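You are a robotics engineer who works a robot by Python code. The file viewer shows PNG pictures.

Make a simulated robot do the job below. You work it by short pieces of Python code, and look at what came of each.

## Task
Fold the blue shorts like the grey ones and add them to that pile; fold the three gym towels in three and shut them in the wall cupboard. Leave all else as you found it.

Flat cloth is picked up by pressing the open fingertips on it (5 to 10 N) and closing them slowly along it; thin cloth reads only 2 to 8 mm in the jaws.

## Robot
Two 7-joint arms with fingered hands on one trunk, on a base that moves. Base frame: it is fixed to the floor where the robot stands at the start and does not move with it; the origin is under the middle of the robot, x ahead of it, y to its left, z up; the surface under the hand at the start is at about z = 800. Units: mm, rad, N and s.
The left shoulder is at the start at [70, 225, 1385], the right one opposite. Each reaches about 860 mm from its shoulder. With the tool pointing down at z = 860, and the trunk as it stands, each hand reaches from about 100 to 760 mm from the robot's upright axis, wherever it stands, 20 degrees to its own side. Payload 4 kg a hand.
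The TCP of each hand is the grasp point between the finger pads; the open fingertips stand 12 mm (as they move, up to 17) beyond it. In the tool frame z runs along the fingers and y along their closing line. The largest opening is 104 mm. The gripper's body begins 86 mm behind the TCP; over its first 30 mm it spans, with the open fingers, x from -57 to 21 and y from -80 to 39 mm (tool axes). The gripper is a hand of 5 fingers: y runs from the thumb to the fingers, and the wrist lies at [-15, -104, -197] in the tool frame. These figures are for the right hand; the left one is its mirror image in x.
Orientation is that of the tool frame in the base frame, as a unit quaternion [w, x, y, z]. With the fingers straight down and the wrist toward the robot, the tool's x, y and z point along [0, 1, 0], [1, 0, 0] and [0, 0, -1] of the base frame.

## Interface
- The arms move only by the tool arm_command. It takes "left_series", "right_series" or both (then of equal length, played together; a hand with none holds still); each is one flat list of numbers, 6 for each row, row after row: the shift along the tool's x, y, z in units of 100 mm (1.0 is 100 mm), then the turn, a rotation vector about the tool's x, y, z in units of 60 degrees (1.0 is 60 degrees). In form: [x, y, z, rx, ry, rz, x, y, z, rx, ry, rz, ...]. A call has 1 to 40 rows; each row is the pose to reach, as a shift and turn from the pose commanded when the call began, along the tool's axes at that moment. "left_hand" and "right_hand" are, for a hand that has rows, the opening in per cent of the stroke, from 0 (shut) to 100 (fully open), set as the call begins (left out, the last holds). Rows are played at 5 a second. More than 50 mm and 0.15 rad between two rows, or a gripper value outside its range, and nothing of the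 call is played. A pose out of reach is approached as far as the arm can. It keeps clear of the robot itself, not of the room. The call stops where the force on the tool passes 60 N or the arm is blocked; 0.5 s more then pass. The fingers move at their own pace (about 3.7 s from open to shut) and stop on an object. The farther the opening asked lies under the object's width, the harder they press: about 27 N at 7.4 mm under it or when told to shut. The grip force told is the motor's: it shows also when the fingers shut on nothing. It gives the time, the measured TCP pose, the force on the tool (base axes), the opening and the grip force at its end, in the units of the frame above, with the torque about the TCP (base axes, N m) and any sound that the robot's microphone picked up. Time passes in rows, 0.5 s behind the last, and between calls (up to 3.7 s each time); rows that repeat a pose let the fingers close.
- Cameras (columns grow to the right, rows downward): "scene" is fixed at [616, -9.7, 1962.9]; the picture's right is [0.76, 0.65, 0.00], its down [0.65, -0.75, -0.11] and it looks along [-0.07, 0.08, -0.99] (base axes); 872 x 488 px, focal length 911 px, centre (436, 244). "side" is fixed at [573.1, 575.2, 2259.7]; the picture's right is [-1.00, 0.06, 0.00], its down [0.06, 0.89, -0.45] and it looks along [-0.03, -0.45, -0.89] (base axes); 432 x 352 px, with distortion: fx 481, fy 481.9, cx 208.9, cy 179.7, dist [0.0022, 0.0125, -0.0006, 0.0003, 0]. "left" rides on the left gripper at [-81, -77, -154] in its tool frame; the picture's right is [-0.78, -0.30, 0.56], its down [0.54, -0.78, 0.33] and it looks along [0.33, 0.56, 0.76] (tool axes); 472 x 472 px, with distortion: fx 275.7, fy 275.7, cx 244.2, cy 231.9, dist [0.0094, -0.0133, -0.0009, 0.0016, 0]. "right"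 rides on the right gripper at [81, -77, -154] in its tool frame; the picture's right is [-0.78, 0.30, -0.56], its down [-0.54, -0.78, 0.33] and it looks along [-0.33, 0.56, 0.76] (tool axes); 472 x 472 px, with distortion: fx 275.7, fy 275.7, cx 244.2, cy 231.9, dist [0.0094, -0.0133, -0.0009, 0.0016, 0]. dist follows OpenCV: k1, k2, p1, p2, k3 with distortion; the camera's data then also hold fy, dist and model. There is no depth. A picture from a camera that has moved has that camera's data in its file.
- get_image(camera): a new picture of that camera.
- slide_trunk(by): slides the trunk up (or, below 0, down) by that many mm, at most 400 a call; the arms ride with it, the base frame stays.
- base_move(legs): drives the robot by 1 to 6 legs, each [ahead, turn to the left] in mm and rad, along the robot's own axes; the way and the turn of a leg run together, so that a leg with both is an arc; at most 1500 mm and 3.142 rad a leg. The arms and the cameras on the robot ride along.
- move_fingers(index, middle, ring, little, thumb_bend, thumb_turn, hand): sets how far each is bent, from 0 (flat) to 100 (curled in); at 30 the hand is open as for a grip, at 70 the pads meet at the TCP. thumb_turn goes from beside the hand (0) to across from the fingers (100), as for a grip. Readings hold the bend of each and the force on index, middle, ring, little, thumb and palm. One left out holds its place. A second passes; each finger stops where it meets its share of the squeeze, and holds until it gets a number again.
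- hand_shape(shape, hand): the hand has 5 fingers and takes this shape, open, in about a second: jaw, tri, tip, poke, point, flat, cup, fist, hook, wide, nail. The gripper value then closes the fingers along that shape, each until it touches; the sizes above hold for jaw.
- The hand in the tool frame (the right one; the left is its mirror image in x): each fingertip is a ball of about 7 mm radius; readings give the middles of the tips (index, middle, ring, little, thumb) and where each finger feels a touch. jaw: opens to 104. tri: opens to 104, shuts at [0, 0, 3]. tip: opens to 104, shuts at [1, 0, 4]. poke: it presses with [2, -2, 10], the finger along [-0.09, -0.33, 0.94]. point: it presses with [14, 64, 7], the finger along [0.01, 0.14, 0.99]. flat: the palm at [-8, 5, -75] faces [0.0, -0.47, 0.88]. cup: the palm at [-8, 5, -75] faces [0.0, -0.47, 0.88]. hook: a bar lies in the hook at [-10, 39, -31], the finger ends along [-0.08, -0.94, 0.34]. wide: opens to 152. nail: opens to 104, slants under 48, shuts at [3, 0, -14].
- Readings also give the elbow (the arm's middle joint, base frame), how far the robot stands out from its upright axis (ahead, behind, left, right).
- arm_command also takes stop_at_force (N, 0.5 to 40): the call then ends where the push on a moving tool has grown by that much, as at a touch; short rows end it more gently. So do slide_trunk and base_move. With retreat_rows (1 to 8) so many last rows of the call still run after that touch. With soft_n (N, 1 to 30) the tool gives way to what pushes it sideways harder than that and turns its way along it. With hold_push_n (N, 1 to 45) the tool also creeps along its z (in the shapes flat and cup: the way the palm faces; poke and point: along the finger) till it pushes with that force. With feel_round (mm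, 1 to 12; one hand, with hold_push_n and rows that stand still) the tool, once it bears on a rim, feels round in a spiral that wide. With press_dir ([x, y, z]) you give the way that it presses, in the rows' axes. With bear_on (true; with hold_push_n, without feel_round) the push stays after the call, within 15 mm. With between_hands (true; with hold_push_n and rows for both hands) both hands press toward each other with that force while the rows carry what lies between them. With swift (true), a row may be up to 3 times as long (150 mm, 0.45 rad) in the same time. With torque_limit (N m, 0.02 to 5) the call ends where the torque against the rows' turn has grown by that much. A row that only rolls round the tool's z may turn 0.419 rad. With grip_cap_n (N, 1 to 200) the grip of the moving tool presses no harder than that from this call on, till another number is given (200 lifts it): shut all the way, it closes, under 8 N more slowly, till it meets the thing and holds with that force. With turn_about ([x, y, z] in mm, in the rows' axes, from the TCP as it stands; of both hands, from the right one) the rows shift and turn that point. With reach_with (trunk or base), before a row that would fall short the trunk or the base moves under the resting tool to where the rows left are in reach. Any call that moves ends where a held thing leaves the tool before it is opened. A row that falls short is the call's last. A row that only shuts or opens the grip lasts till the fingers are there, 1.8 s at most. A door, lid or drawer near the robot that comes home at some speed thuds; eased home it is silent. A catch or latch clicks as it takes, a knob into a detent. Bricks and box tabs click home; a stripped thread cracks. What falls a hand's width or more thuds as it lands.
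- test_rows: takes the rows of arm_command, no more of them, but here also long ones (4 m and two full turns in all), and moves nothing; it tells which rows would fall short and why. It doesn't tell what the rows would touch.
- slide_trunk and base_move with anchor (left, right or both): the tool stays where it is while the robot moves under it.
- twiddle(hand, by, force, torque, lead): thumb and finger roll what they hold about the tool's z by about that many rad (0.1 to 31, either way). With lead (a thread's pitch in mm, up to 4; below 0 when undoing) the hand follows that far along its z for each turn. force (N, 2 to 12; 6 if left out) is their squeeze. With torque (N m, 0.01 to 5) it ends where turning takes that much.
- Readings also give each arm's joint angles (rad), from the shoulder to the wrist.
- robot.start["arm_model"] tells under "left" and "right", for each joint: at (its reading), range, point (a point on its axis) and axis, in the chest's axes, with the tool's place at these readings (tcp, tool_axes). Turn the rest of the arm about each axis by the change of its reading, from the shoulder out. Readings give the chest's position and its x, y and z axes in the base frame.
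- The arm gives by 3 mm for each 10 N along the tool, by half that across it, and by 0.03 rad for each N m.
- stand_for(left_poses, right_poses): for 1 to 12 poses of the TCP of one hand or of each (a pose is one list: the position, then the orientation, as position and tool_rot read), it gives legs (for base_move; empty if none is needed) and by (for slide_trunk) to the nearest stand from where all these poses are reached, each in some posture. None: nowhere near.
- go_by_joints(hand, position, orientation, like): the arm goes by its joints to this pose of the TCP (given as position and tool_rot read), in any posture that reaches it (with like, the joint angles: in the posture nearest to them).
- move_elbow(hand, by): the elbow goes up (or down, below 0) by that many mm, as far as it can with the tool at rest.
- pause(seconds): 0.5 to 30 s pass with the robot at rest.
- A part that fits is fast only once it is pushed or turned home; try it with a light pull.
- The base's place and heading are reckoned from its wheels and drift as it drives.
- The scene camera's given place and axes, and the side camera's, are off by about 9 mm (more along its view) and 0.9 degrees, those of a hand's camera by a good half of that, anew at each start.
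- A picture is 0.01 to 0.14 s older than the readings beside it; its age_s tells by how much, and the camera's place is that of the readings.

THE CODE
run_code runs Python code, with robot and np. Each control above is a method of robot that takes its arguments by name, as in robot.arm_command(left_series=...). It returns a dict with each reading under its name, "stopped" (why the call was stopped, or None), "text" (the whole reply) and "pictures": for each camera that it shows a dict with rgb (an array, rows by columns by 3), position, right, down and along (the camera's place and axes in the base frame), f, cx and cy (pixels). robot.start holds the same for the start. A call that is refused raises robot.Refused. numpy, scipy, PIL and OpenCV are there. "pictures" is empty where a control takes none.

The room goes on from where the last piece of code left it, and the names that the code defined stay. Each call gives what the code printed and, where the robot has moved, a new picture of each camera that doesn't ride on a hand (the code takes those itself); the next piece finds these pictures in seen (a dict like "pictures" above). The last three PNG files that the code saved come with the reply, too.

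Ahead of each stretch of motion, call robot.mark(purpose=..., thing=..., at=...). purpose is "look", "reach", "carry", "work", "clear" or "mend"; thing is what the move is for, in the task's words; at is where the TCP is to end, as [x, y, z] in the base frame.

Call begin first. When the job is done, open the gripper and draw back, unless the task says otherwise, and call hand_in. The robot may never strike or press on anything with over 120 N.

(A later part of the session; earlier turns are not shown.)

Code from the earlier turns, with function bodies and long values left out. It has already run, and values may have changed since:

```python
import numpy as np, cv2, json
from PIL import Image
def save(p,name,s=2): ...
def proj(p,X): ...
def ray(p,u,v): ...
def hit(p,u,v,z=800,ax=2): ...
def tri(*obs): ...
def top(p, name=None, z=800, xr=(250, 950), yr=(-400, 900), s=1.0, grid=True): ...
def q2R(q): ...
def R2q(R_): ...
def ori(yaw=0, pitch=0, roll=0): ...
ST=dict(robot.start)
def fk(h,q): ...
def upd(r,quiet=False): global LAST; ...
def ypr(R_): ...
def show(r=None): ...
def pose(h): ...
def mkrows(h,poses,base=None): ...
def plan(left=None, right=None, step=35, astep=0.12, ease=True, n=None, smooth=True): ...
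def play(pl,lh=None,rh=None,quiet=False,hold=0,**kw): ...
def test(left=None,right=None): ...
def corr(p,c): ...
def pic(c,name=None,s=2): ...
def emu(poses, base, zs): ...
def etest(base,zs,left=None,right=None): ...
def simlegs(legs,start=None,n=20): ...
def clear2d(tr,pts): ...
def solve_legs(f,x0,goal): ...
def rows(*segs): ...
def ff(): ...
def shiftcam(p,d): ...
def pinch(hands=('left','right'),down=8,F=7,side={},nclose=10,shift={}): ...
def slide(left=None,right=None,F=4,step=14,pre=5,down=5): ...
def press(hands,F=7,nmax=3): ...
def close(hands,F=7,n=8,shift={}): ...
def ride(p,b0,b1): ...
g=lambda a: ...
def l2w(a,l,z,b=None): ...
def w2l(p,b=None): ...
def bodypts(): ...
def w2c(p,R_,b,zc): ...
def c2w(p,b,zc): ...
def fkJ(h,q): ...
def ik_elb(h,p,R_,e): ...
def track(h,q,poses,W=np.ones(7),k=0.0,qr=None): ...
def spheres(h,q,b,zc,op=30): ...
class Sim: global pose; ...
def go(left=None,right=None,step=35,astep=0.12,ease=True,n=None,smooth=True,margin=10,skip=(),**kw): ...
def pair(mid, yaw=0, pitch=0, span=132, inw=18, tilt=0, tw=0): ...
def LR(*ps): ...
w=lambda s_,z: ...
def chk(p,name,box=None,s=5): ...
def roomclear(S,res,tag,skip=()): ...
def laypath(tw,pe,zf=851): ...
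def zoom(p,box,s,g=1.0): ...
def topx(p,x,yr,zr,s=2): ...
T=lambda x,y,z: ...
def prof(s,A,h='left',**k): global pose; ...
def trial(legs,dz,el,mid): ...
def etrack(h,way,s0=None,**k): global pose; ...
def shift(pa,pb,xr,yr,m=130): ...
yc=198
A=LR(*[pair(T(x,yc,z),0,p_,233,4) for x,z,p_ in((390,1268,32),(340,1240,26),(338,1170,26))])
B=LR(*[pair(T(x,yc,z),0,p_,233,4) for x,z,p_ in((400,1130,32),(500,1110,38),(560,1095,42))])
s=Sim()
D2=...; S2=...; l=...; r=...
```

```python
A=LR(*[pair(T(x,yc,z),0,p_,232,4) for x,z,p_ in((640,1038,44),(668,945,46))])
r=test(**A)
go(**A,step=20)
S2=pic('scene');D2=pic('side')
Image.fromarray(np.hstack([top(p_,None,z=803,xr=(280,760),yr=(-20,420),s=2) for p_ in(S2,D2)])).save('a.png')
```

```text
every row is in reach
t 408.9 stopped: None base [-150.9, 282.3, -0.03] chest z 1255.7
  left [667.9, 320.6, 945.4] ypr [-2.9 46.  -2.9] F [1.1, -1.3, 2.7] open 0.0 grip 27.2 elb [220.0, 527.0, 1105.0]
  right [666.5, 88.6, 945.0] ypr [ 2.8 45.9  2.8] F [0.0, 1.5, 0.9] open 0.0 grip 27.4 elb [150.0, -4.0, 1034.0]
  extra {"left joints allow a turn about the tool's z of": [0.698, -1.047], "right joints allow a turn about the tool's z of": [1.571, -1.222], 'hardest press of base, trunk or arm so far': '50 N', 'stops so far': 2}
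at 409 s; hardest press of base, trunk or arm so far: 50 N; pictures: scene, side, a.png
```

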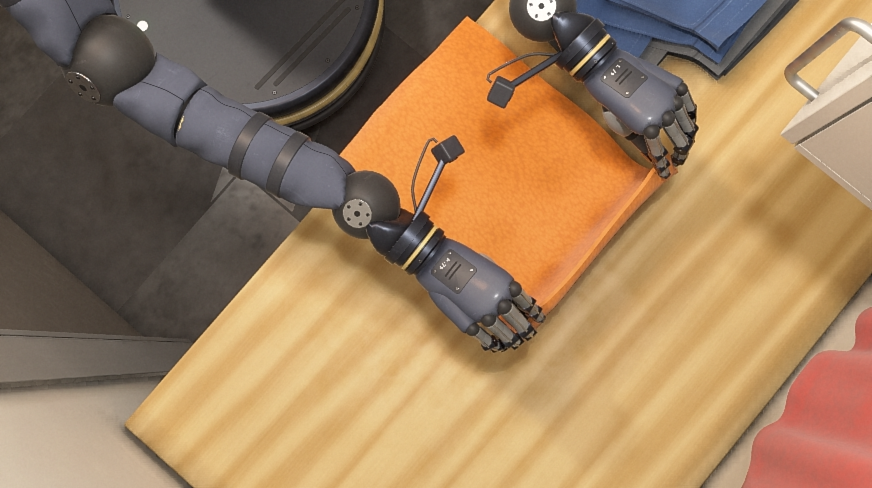

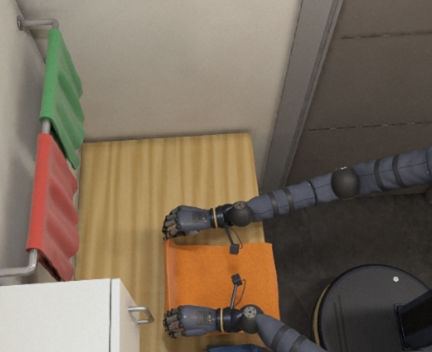

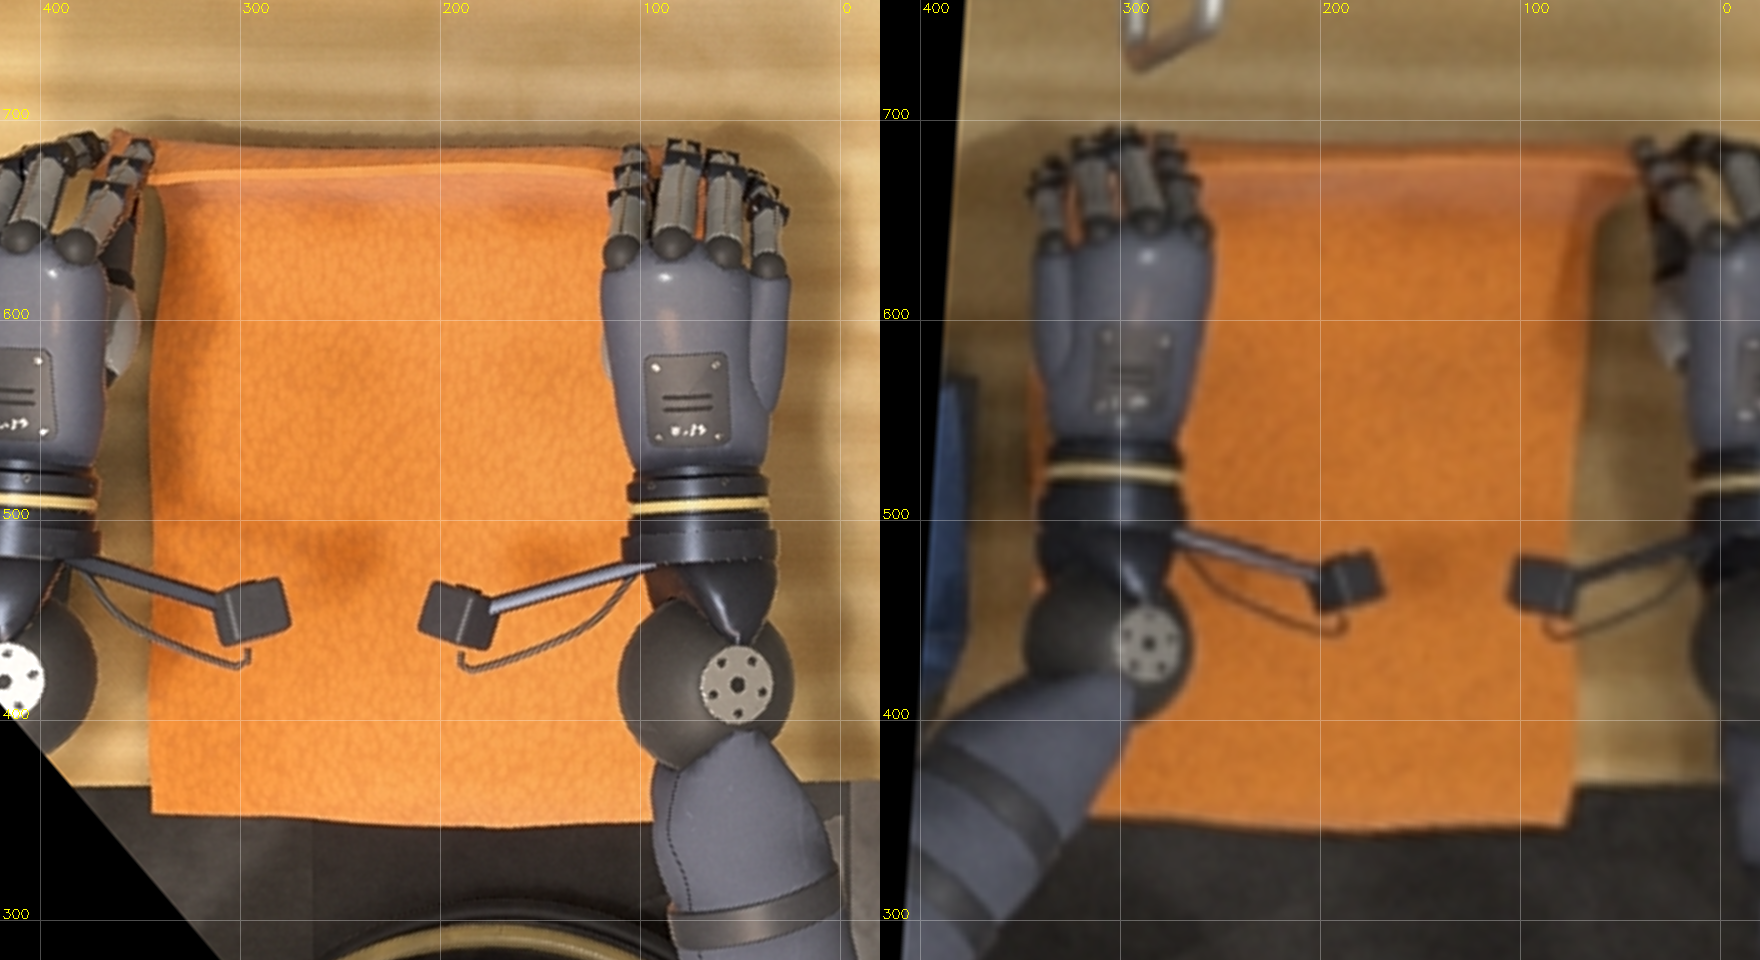

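```python
yc=199
A=LR(*[pair(T(x,yc,z),0,p_,232,4) for x,z,p_ in((645,915,46),(595,872,48),(540,840,50),(523,825,50))])
robot.mark(purpose='work',thing='orange towel',at=A['left'][-1][0].tolist())
go(**A,step=18)
S2=pic('scene');D2=pic('side')
Image.fromarray(np.hstack([top(p_,None,z=810,xr=(280,760),yr=(-20,420),s=2) for p_ in(S2,D2)])).save('a.png')
l=pic('left');r=pic('right')
Image.fromarray(np.hstack([l['rgb'],r['rgb']])).resize((1700,850),Image.LANCZOS).save('c.png')
```

```text
t 412.4 stopped: None base [-150.9, 282.3, -0.03] chest z 1255.3
  left [522.5, 321.8, 824.1] ypr [-3.3 50.3 -2.5] F [1.3, -1.9, 1.2] open 0.0 grip 27.2 elb [157.0, 573.0, 1029.0]
  right [521.5, 88.4, 823.3] ypr [ 3.3 49.9  2.4] F [0.8, 2.6, 0.8] open 0.0 grip 26.7 elb [2.0, 72.0, 938.0]
  extra {"left joints allow a turn about the tool's z of": [2.094, -2.094], "right joints allow a turn about the tool's z of": [0.0, -5.236], 'hardest press of base, trunk or arm so far': '50 N', 'stops so far': 2}
at 412 s; hardest press of base, trunk or arm so far: 50 N; pictures: scene, side, a.png, c.png
```

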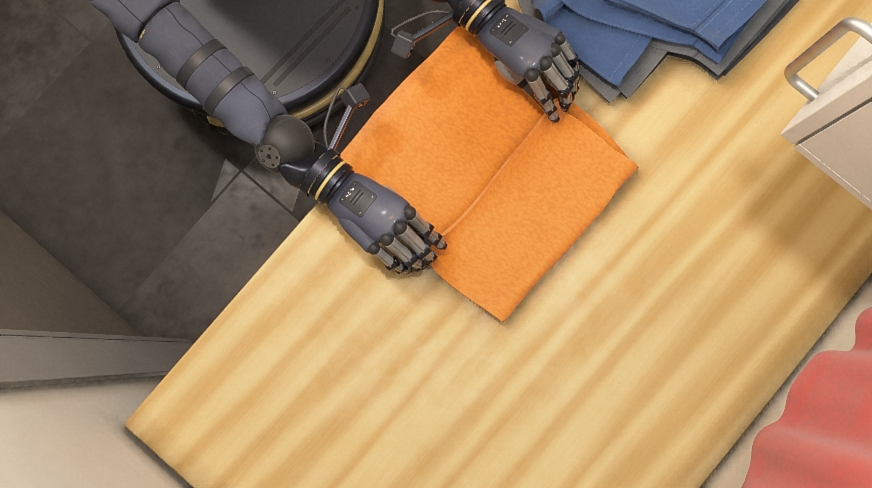

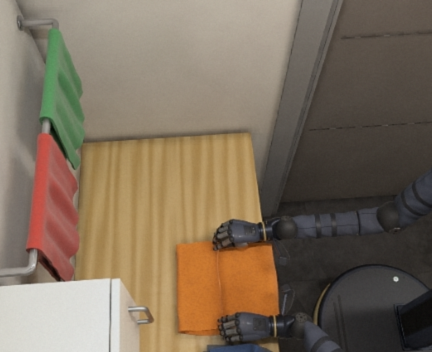

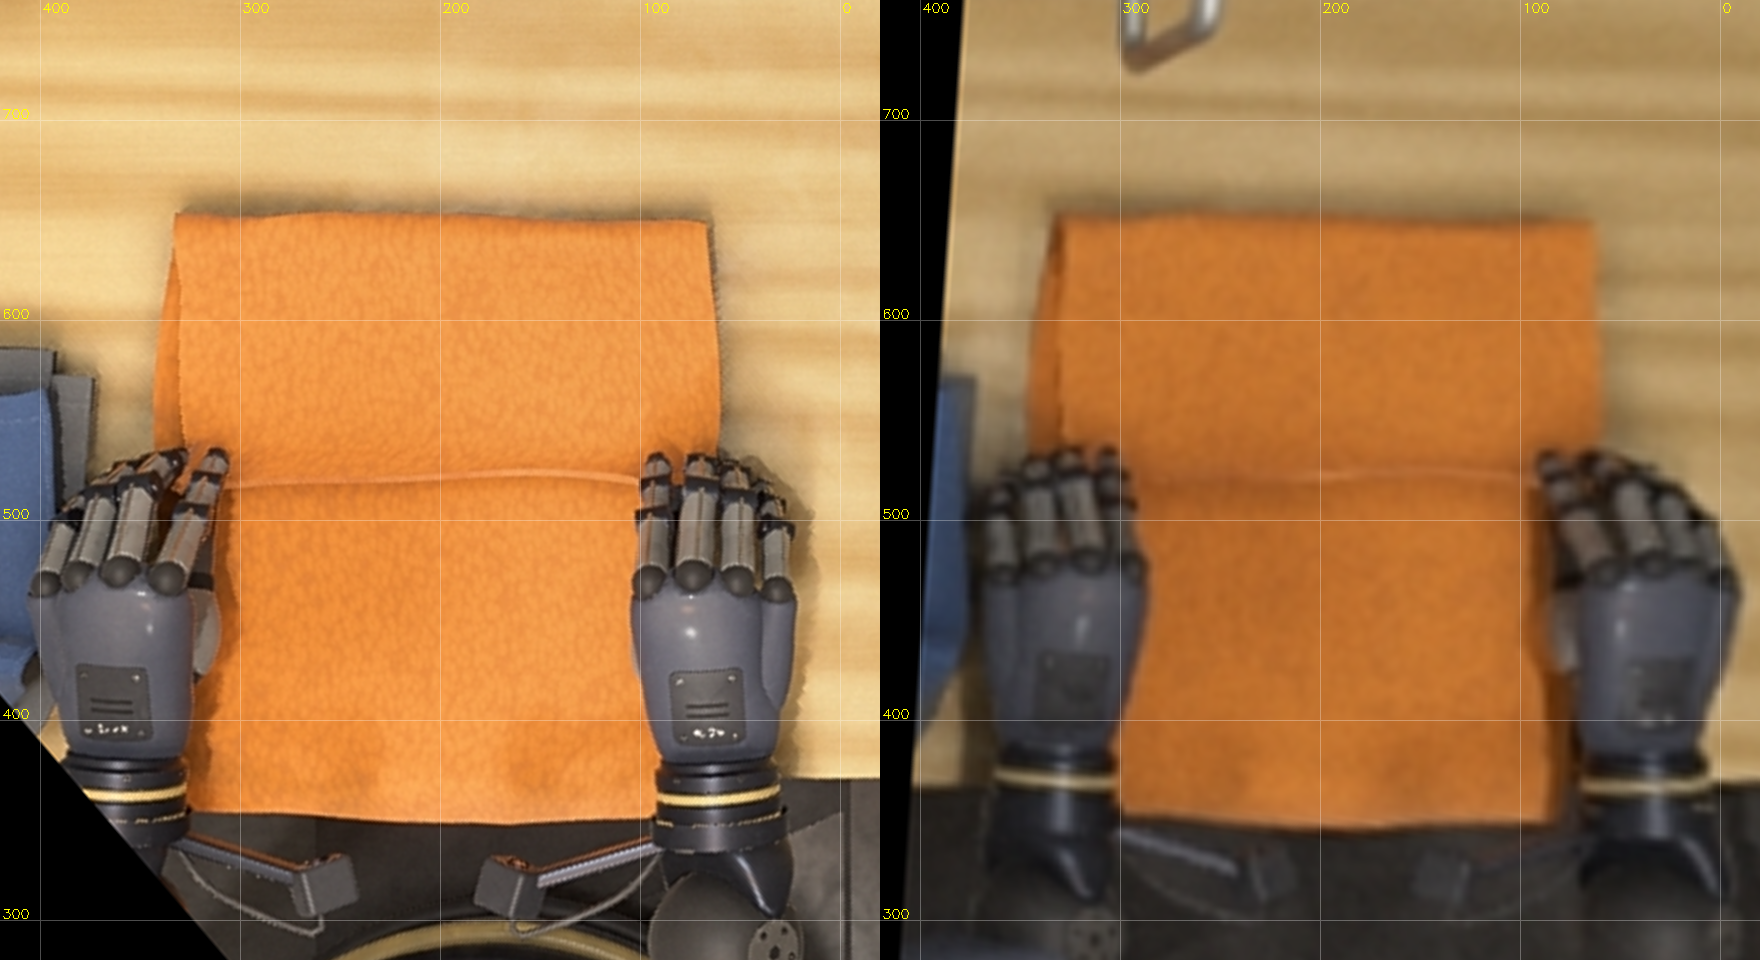

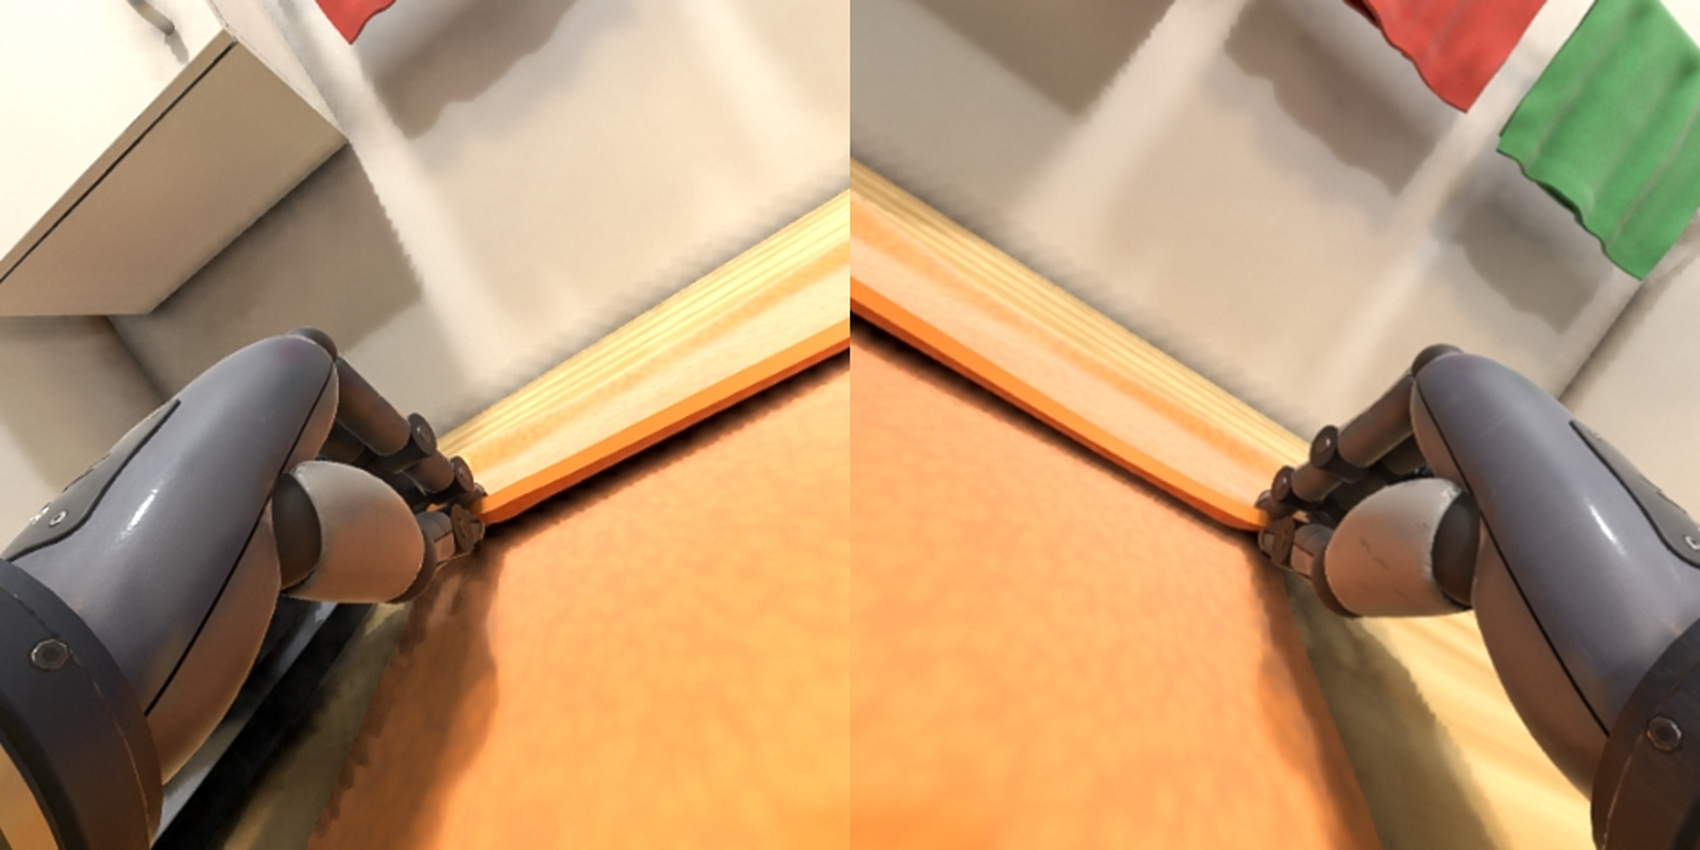

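```python
go(**LR(pair(T(520,206,831),0,50,231,4),pair(T(516,212,827),0,50,230,4)),step=10,quiet=True)
robot.mark(purpose='clear',thing='orange towel',at=T(470,327,845).tolist())
go(**LR(pair(T(511,212,834),0,50,230,4)),n=4,lh=30,rh=30,quiet=True)
yc=211.5
A=LR(*[pair(T(x,yc,z),0,p_,230,4) for x,z,p_ in((470,848,50),(350,852,55),(318,825,66),(322,803,70),(336,803,70))])
s=Sim();prof(s,A).rep(45);r=test(**A)
robot.mark(purpose='reach',thing='orange towel',at=T(358,327,805).tolist())
go(**A,step=30,skip={('table','thumb'),('table','fing')})
S2=pic('scene');D2=pic('side')
Image.fromarray(np.hstack([top(p_,None,z=805,xr=(280,760),yr=(-20,420),s=2) for p_ in(S2,D2)])).save('a.png')
l=pic('left');r=pic('right')
Image.fromarray(np.hstack([l['rgb'],r['rgb']])).resize((1700,850),Image.LANCZOS).save('c.png')
```

```text
elb y [595, 621, 634, 616, 587] q6 [-1.1, -1.25, -1.42, -1.58, -1.61]
  clear {'table': (28, 'l0', 'thumb'), 'self': (33, '0', 'cam/cam')} elb {'l': [74.0, 594.0, 974.0], 'r': [-144.0, 124.0, 937.0]} q6 [-1.61, 0.83] warn [] [] 0
every row is in reach
t 417.3 stopped: None base [-151.0, 282.3, -0.03] chest z 1255.7
  left [333.3, 333.4, 803.6] ypr [-4.2 69.9 -1.3] F [1.2, 2.1, 3.6] open 31.5 grip 0.2 elb [74.0, 596.0, 976.0]
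  right [333.9, 102.0, 802.1] ypr [ 4.  70.2  1.6] F [0.4, 0.0, 0.8] open 33.1 grip 0.0 elb [-151.0, 58.0, 931.0]
  extra {"left joints allow a turn about the tool's z of": [4.887, -1.396], "right joints allow a turn about the tool's z of": [0.349, -1.745], 'hardest press of base, trunk or arm so far': '50 N', 'stops so far': 2}
at 417 s; hardest press of base, trunk or arm so far: 50 N; pictures: scene, side, a.png, c.png
```

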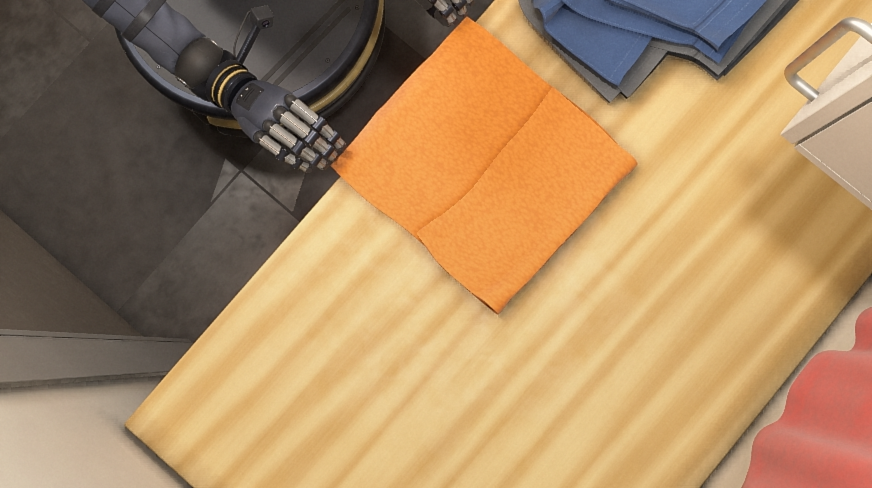

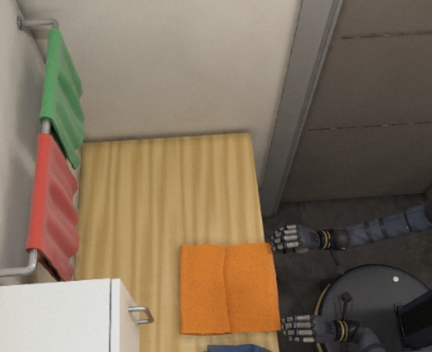

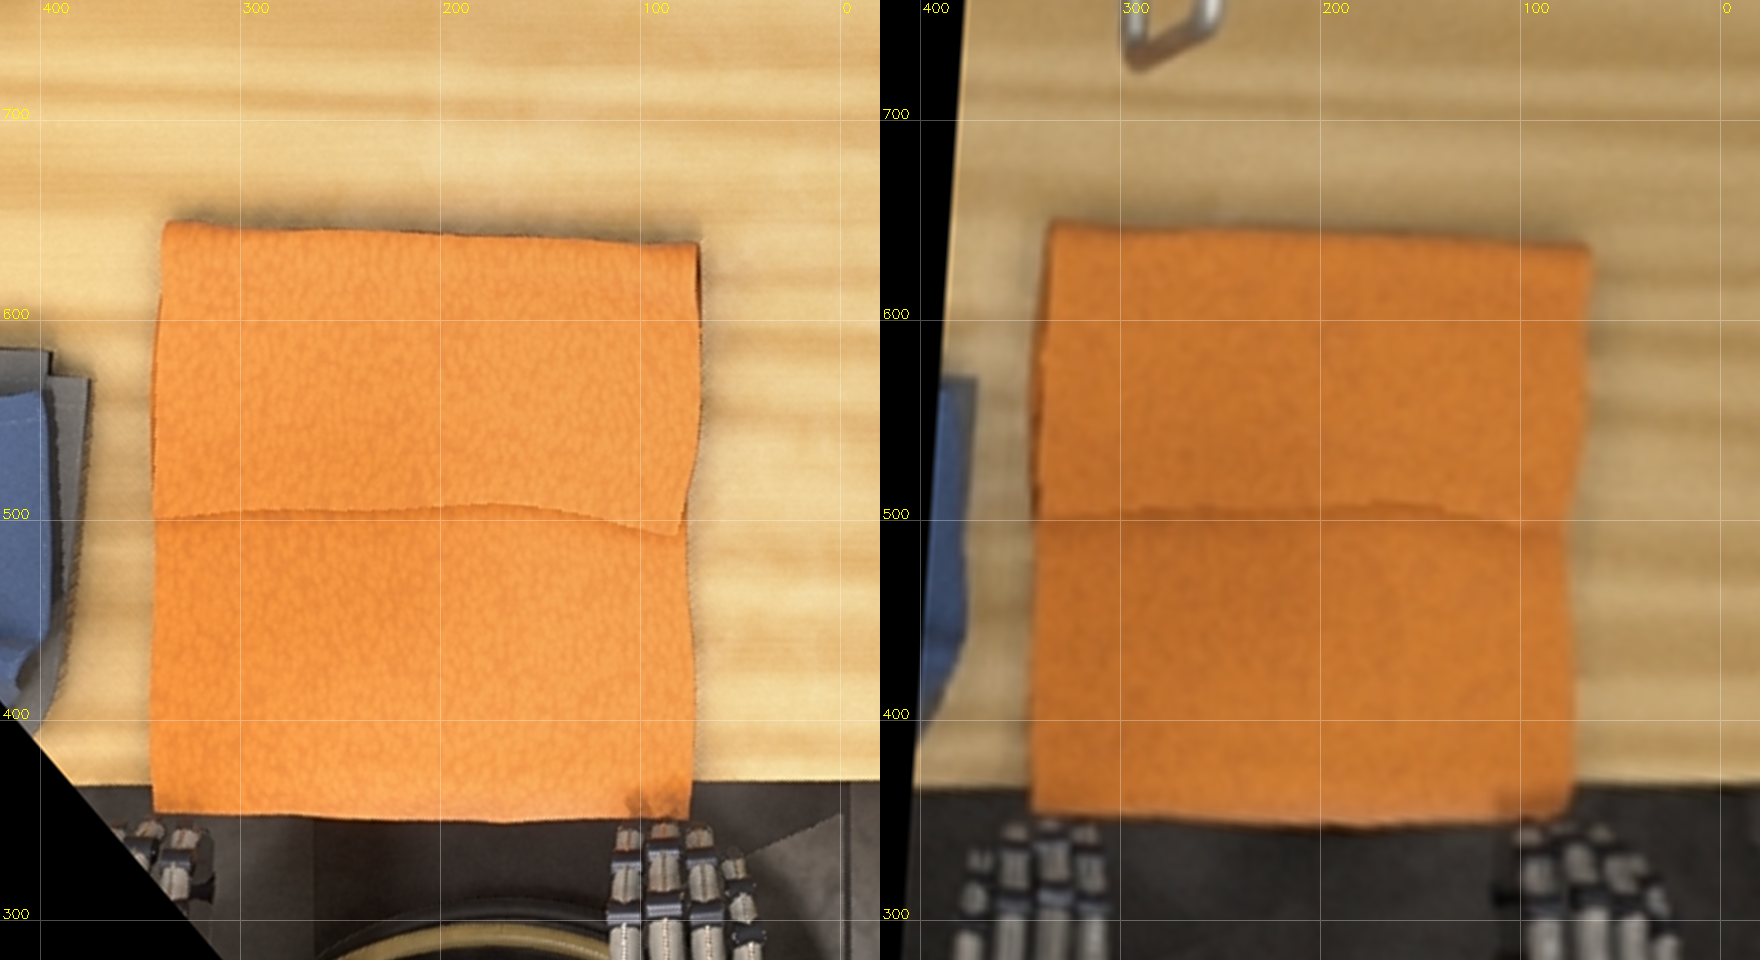

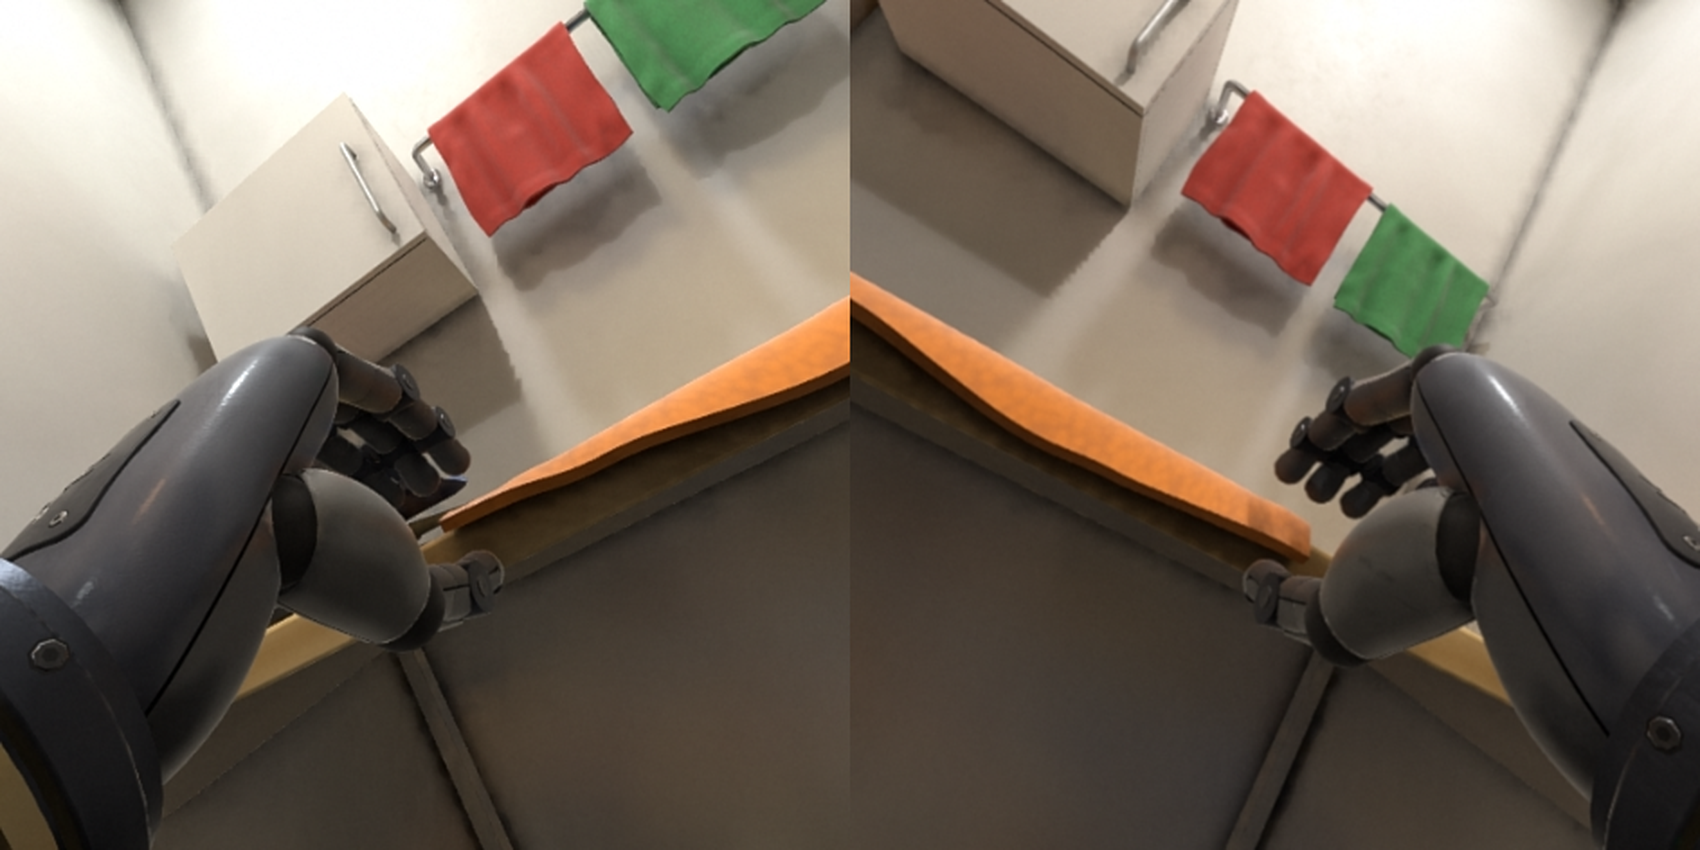

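```python
A=dict(left=[((356,332,806),ori(-4,70,-1))],right=[((355,100,805),ori(4,70,1))])
go(**A,step=15,quiet=True,skip={('table','thumb'),('table','fing')})
upd(robot.arm_command(left_series=[0.]*6*6,right_series=[0.]*6*6,left_hand=0,right_hand=0));print(ST['left_finger forces'],ST['right_finger forces'])
yc=209.5
robot.mark(purpose='work',thing='orange towel',at=T(620,326,830).tolist())
A=LR(pair(T(362,yc,835),0,66,233,4),pair(T(400,yc,885),0,55,234,4))
go(**A,step=22,skip={('table','thumb'),('table','fing')})
l=pic('left');r=pic('right')
Image.fromarray(np.hstack([l['rgb'],r['rgb']])).resize((1700,850),Image.LANCZOS).save('c.png')
for pf in (-15,-5):
    B=LR(*[pair(T(x,yc,z),0,p_,234,4) for x,z,p_ in((465,925,35),(530,912,14),(585,870,pf+5),(612,838,pf))])
    s=Sim();prof(s,B).rep(45);r=test(**B)
```

```text
t 421.1 stopped: None base [-151.0, 282.3, -0.03] chest z 1255.7
  left [355.4, 332.8, 807.5] ypr [-3.6 70.3 -0.9] F [-1.0, 3.3, 6.4] open 0.0 grip 27.3 elb [82.0, 590.0, 978.0]
  right [354.3, 100.1, 806.7] ypr [ 4.2 70.3  0.8] F [-1.0, 0.0, 2.8] open 0.0 grip 27.1 elb [-134.0, 57.0, 928.0]
  extra {'left_mean force': [0.14, 3.46, 5.15], 'left_touch': [None, None, None, None, [-0.2, -3.8, 11.3]], 'right_mean force': [-0.34, -0.09, 1.86], "left joints allow a turn about the tool's z of": [5.061, -1.396], "right joints allow a turn about the tool's z of": [0.349, -1.745], 'hardest press of base, trunk or arm so far': '50 N', 'stops so far': 2}
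[0.1, 0.1, 0.0, 0.0, 1.3, 0.0] [0.0, 0.0, 0.1, 0.0, 0.1, 0.0]
t 422.6 stopped: None base [-151.0, 282.3, -0.03] chest z 1255.9
  left [400.1, 332.9, 883.9] ypr [-3.6 54.7 -2.3] F [1.3, -0.1, 2.1] open 0.0 grip 27.1 elb [114.0, 645.0, 1025.0]
  right [400.1, 99.0, 883.2] ypr [ 3.  54.6  2.2] F [0.5, -0.8, 1.0] open 0.0 grip 27.4 elb [-130.0, 55.0, 928.0]
  extra {"left joints allow a turn about the tool's z of": [2.269, -2.269], "right joints allow a turn about the tool's z of": [0.175, -2.269], 'hardest press of base, trunk or arm so far': '50 N', 'stops so far': 2}
  elb y [641, 646, 635, 610, 570, 469, 490] q6 [-1.32, -1.23, -1.14, -1.04, -0.99, -0.92, -0.9]
  clear {'self': (4, '11', 'cam/cam')} elb {'l': [243.0, 497.0, 1165.0], 'r': [189.0, 97.0, 1080.0]} q6 [-0.9, -1.74] warn ['l11:err63 j4', 'r11:err21 j4'] ['r12:err265 j2'] 4
left hand would fall short: row 4 (row 4: the arm is stretched; short by 32.0 mm and 0.07 rad; no clear posture reaches the last pose from here; it does with the base 100.0 mm ahead and 0.0 to the left; with reach_with the robot looks for a place from which the rows are in reach)
right hand would fall short: row 4 (row 4: the arm is stretched; short by 30.0 mm and 0.07 rad; no clear posture reaches the last pose from here; it does with the base 100.0 mm ahead and 0.0 to the left; with reach_with the robot looks for a place from which the rows are in reach)
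  elb y [642, 646, 633, 605, 527, 394] q6 [-1.32, -1.23, -1.13, -1.03, -0.86, -0.66]
  clear {'self': (38, '9', 'cam/cam')} elb {'l': [222.0, 401.0, 1153.0], 'r': [-124.0, -133.0, 986.0]} q6 [-0.66, 2.01] warn ['l10:err51 j4', 'r10:err924 j1'] ['r10:err924 j1'] 2
left hand would fall short: row 4 (row 4: the arm is stretched; short by 7.0 mm and 0.017 rad; the last pose is in reach with the trunk moved by -50.0 mm; with reach_with the robot looks for a place from which the rows are in reach)
right hand would fall short: row 4 (row 4: the arm is stretched; short by 6.0 mm and 0.017 rad; the last pose is in reach with the trunk moved by -50.0 mm; with reach_with the robot looks for a place from which the rows are in reach)
at 424 s; hardest press of base, trunk or arm so far: 50 N; pictures: scene, side, c.png
```

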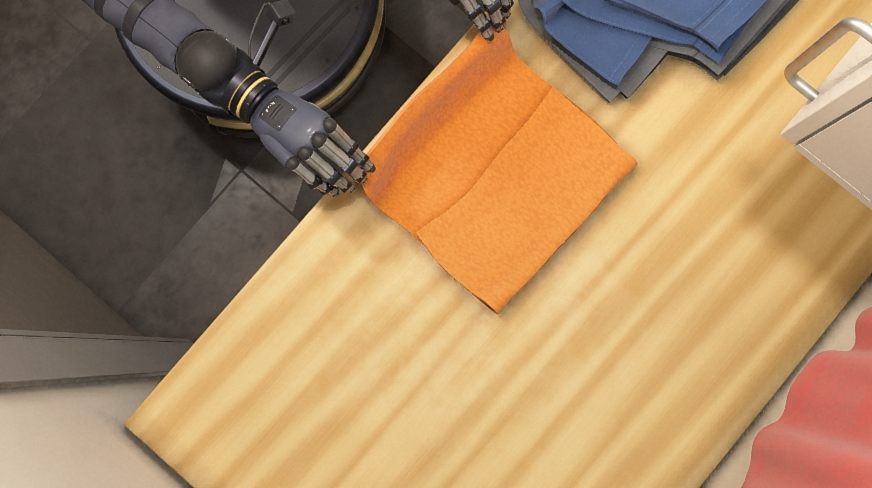

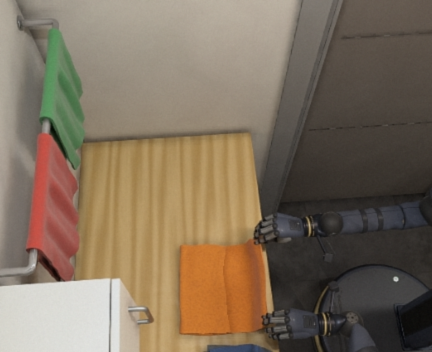

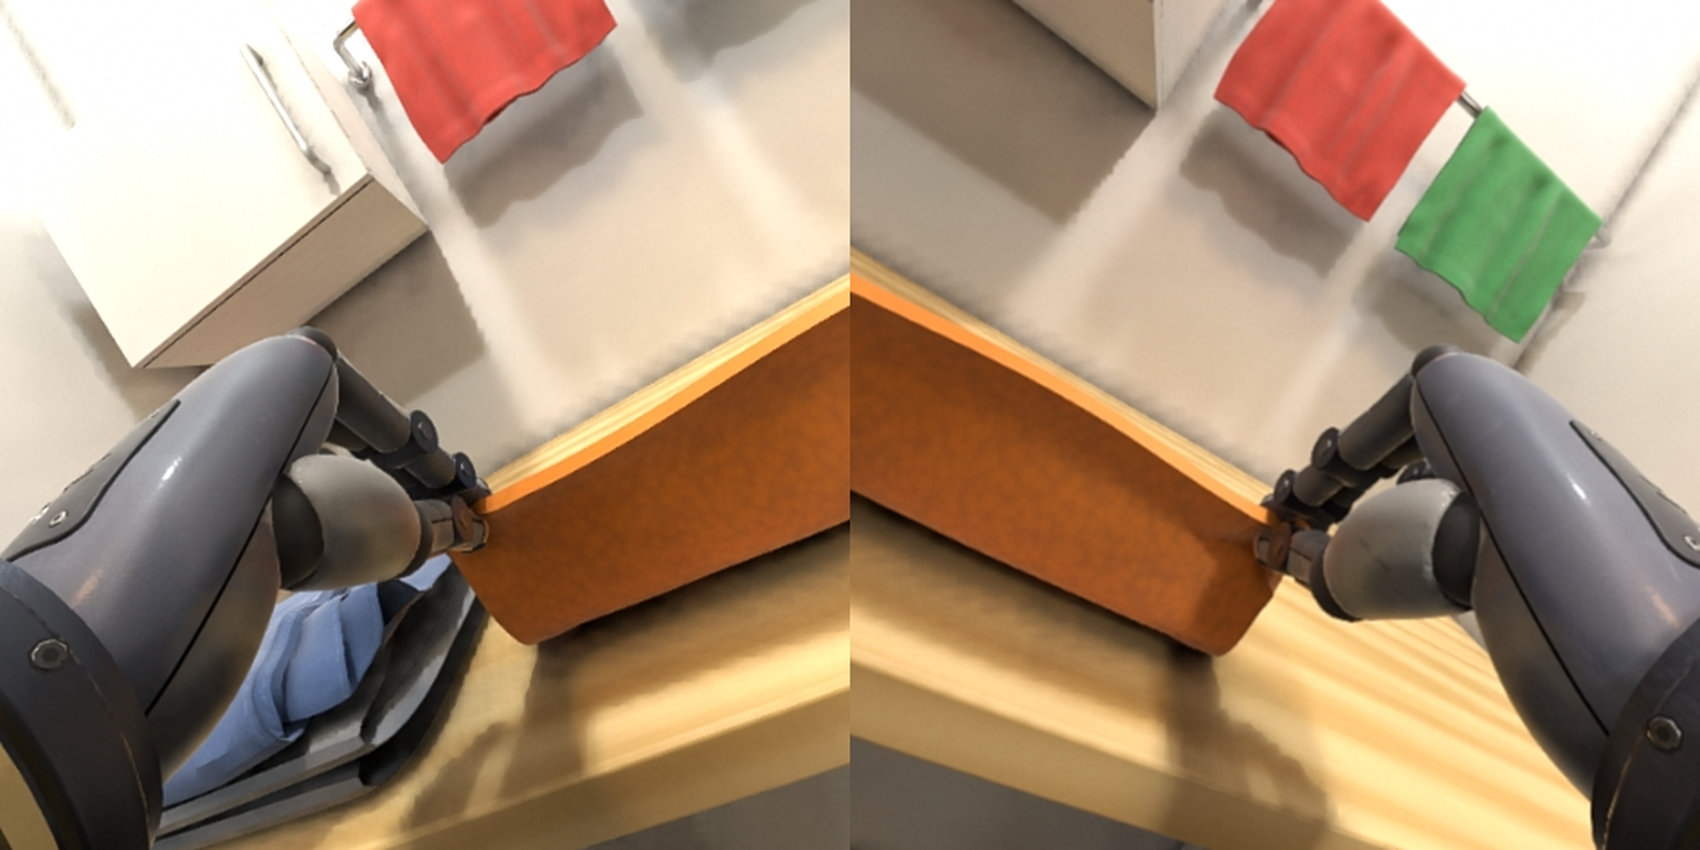

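```python
yc=208
B=LR(*[pair(T(x,yc,z),0,p_,233,4) for x,z,p_ in((465,925,35),(535,916,12),(598,880,-4))])
s=Sim();prof(s,B).rep(45);r=test(**B)
if 'every row' in r['text']:
    go(**B,step=22,astep=0.1)
    upd(robot.slide_trunk(by=-45))
    S2=pic('scene');D2=pic('side')
    Image.fromarray(np.hstack([top(p_,None,z=815,xr=(380,760),yr=(-20,420),s=2) for p_ in(S2,D2)])).save('a.png')
    l=pic('left');r=pic('right')
    Image.fromarray(np.hstack([l['rgb'],r['rgb']])).resize((1700,850),Image.LANCZOS).save('c.png')
```

```text
elb y [641, 644, 630, 600, 528] q6 [-1.32, -1.22, -1.13, -1.03, -0.92]
  clear {'self': (37, '9', 'cam/cam')} elb {'l': [237.0, 502.0, 1145.0], 'r': [196.0, 57.0, 1086.0]} q6 [-0.88, -1.05] warn [] [] 0
every row is in reach
t 427.7 stopped: None base [-151.0, 282.3, -0.03] chest z 1255.7
  left [596.6, 330.7, 879.7] ypr [ 0.5 -3.9 -4. ] F [-1.2, -1.6, 1.9] open 0.0 grip 27.3 elb [237.0, 503.0, 1143.0]
  right [596.4, 98.2, 880.5] ypr [-0.3 -3.9  4. ] F [-0.6, 0.4, 0.5] open 0.0 grip 27.1 elb [198.0, 25.1, 1093.0]
  extra {"left joints allow a turn about the tool's z of": [0.524, -0.524], "right joints allow a turn about the tool's z of": [0.698, -0.524], 'hardest press of base, trunk or arm so far': '50 N', 'stops so far': 2}
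t 428.8 stopped: None base [-150.9, 282.3, -0.03] chest z 1210.1
  left [596.3, 331.5, 835.7] ypr [ 0.5 -3.9 -3.9] F [1.2, -2.0, 1.6] open 0.0 grip 26.9 elb [238.0, 505.0, 1099.0]
  right [596.5, 98.4, 836.4] ypr [-0.3 -3.8  4. ] F [-0.5, -0.3, -0.2] open 0.0 grip 26.7 elb [198.0, 24.0, 1048.0]
  extra {'hardest press of base, trunk or arm so far': '50 N', 'stops so far': 2}
at 429 s; hardest press of base, trunk or arm so far: 50 N; pictures: scene, side, a.png, c.png
```

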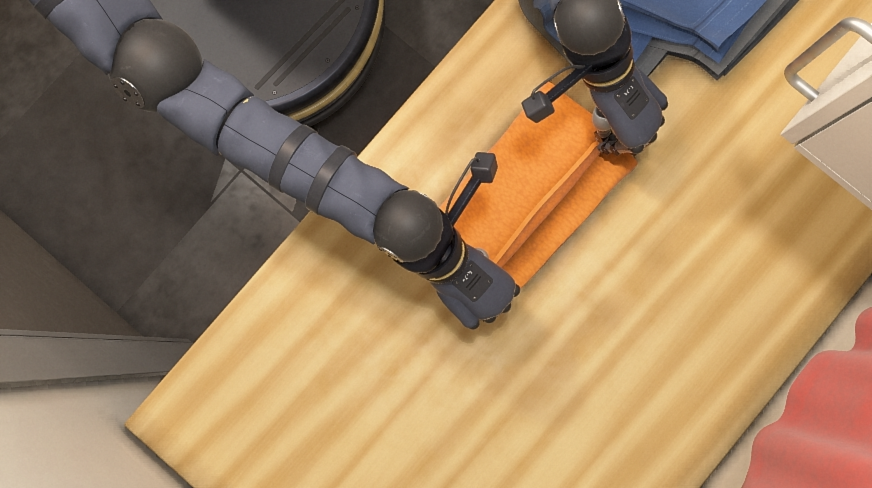

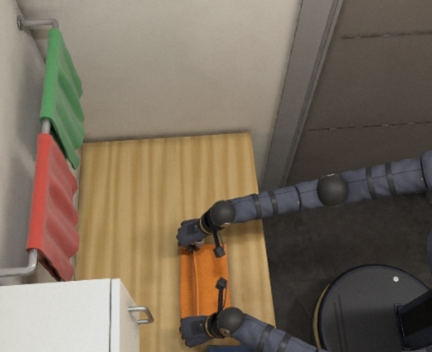

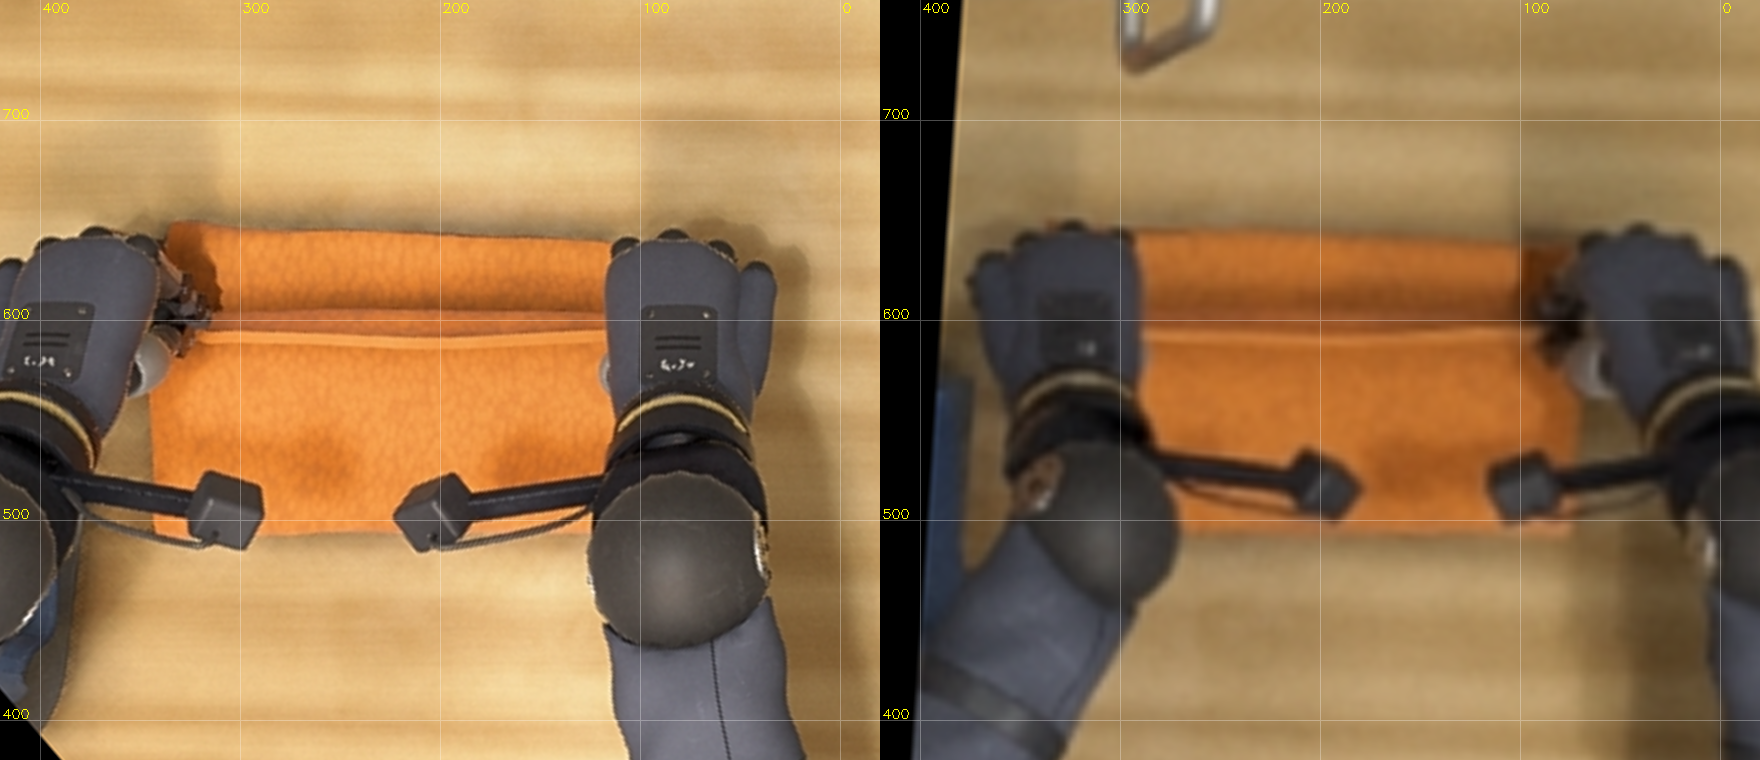

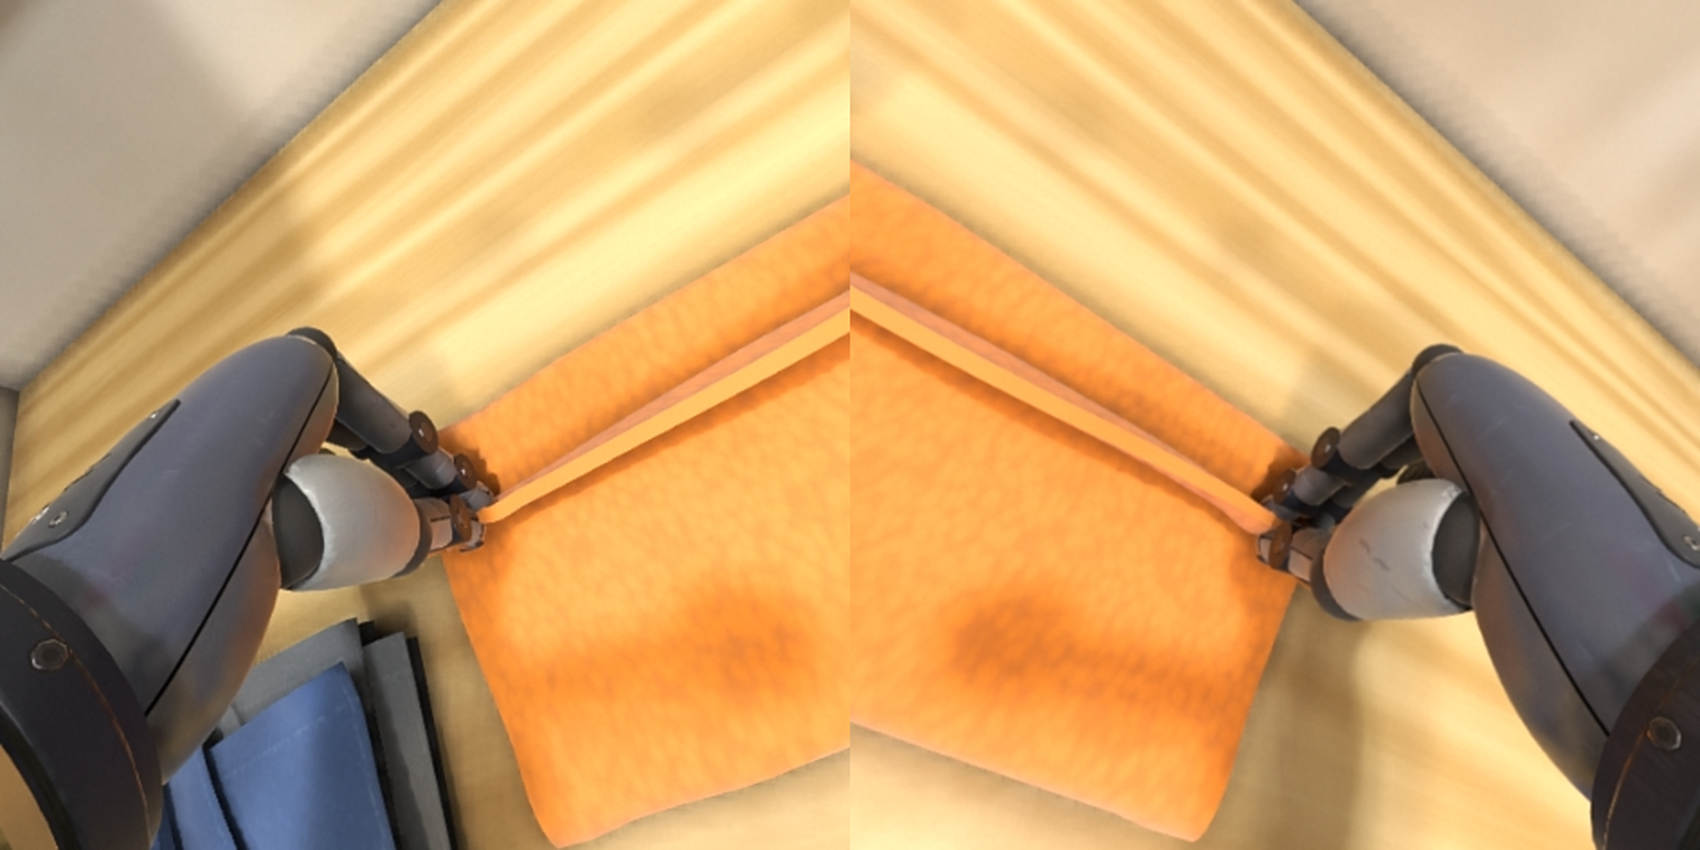

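```python
A=LR(pair(T(611,yc,835),0,-3,233,4))
B=LR(*[pair(T(x,yc,z),0,p_,233,4) for x,z,p_ in((628,833,3),(655,835,13))])
C=LR(*[pair(T(x,yc,z),0,p_,225,4) for x,z,p_ in((645,870,14),(580,885,6))])
r=test(left=A['left']+B['left']+C['left'],right=A['right']+B['right']+C['right'])
if 'every row' in r['text']:
    go(**A,step=8,quiet=True)
    robot.mark(purpose='clear',thing='orange towel',at=C['left'][-1][0].tolist())
    go(**B,n=7,lh=32,rh=32,quiet=True)
    go(**C,step=28)
    S2=pic('scene');D2=pic('side')
    Image.fromarray(np.hstack([top(p_,None,z=815,xr=(380,760),yr=(-20,420),s=2) for p_ in(S2,D2)])).save('a.png')
    l=pic('left');r=pic('right')
    Image.fromarray(np.hstack([l['rgb'],r['rgb']])).resize((1700,850),Image.LANCZOS).save('c.png')
```

```text
every row is in reach
t 433.0 stopped: None base [-150.9, 282.3, -0.03] chest z 1211.2
  left [578.5, 327.0, 884.4] ypr [-0.1  6.2 -3.9] F [1.1, -0.2, 0.4] open 32.9 grip 0.1 elb [231.0, 569.0, 1103.0]
  right [578.0, 101.0, 884.9] ypr [0.3 6.3 4. ] F [0.9, -0.4, -0.1] open 35.0 grip 0.1 elb [160.0, -7.0, 1001.0]
  extra {"left joints allow a turn about the tool's z of": [1.222, -1.047], "right joints allow a turn about the tool's z of": [1.396, -1.047], 'hardest press of base, trunk or arm so far': '50 N', 'stops so far': 2}
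at 433 s; hardest press of base, trunk or arm so far: 50 N; pictures: scene, side, a.png, c.png
```

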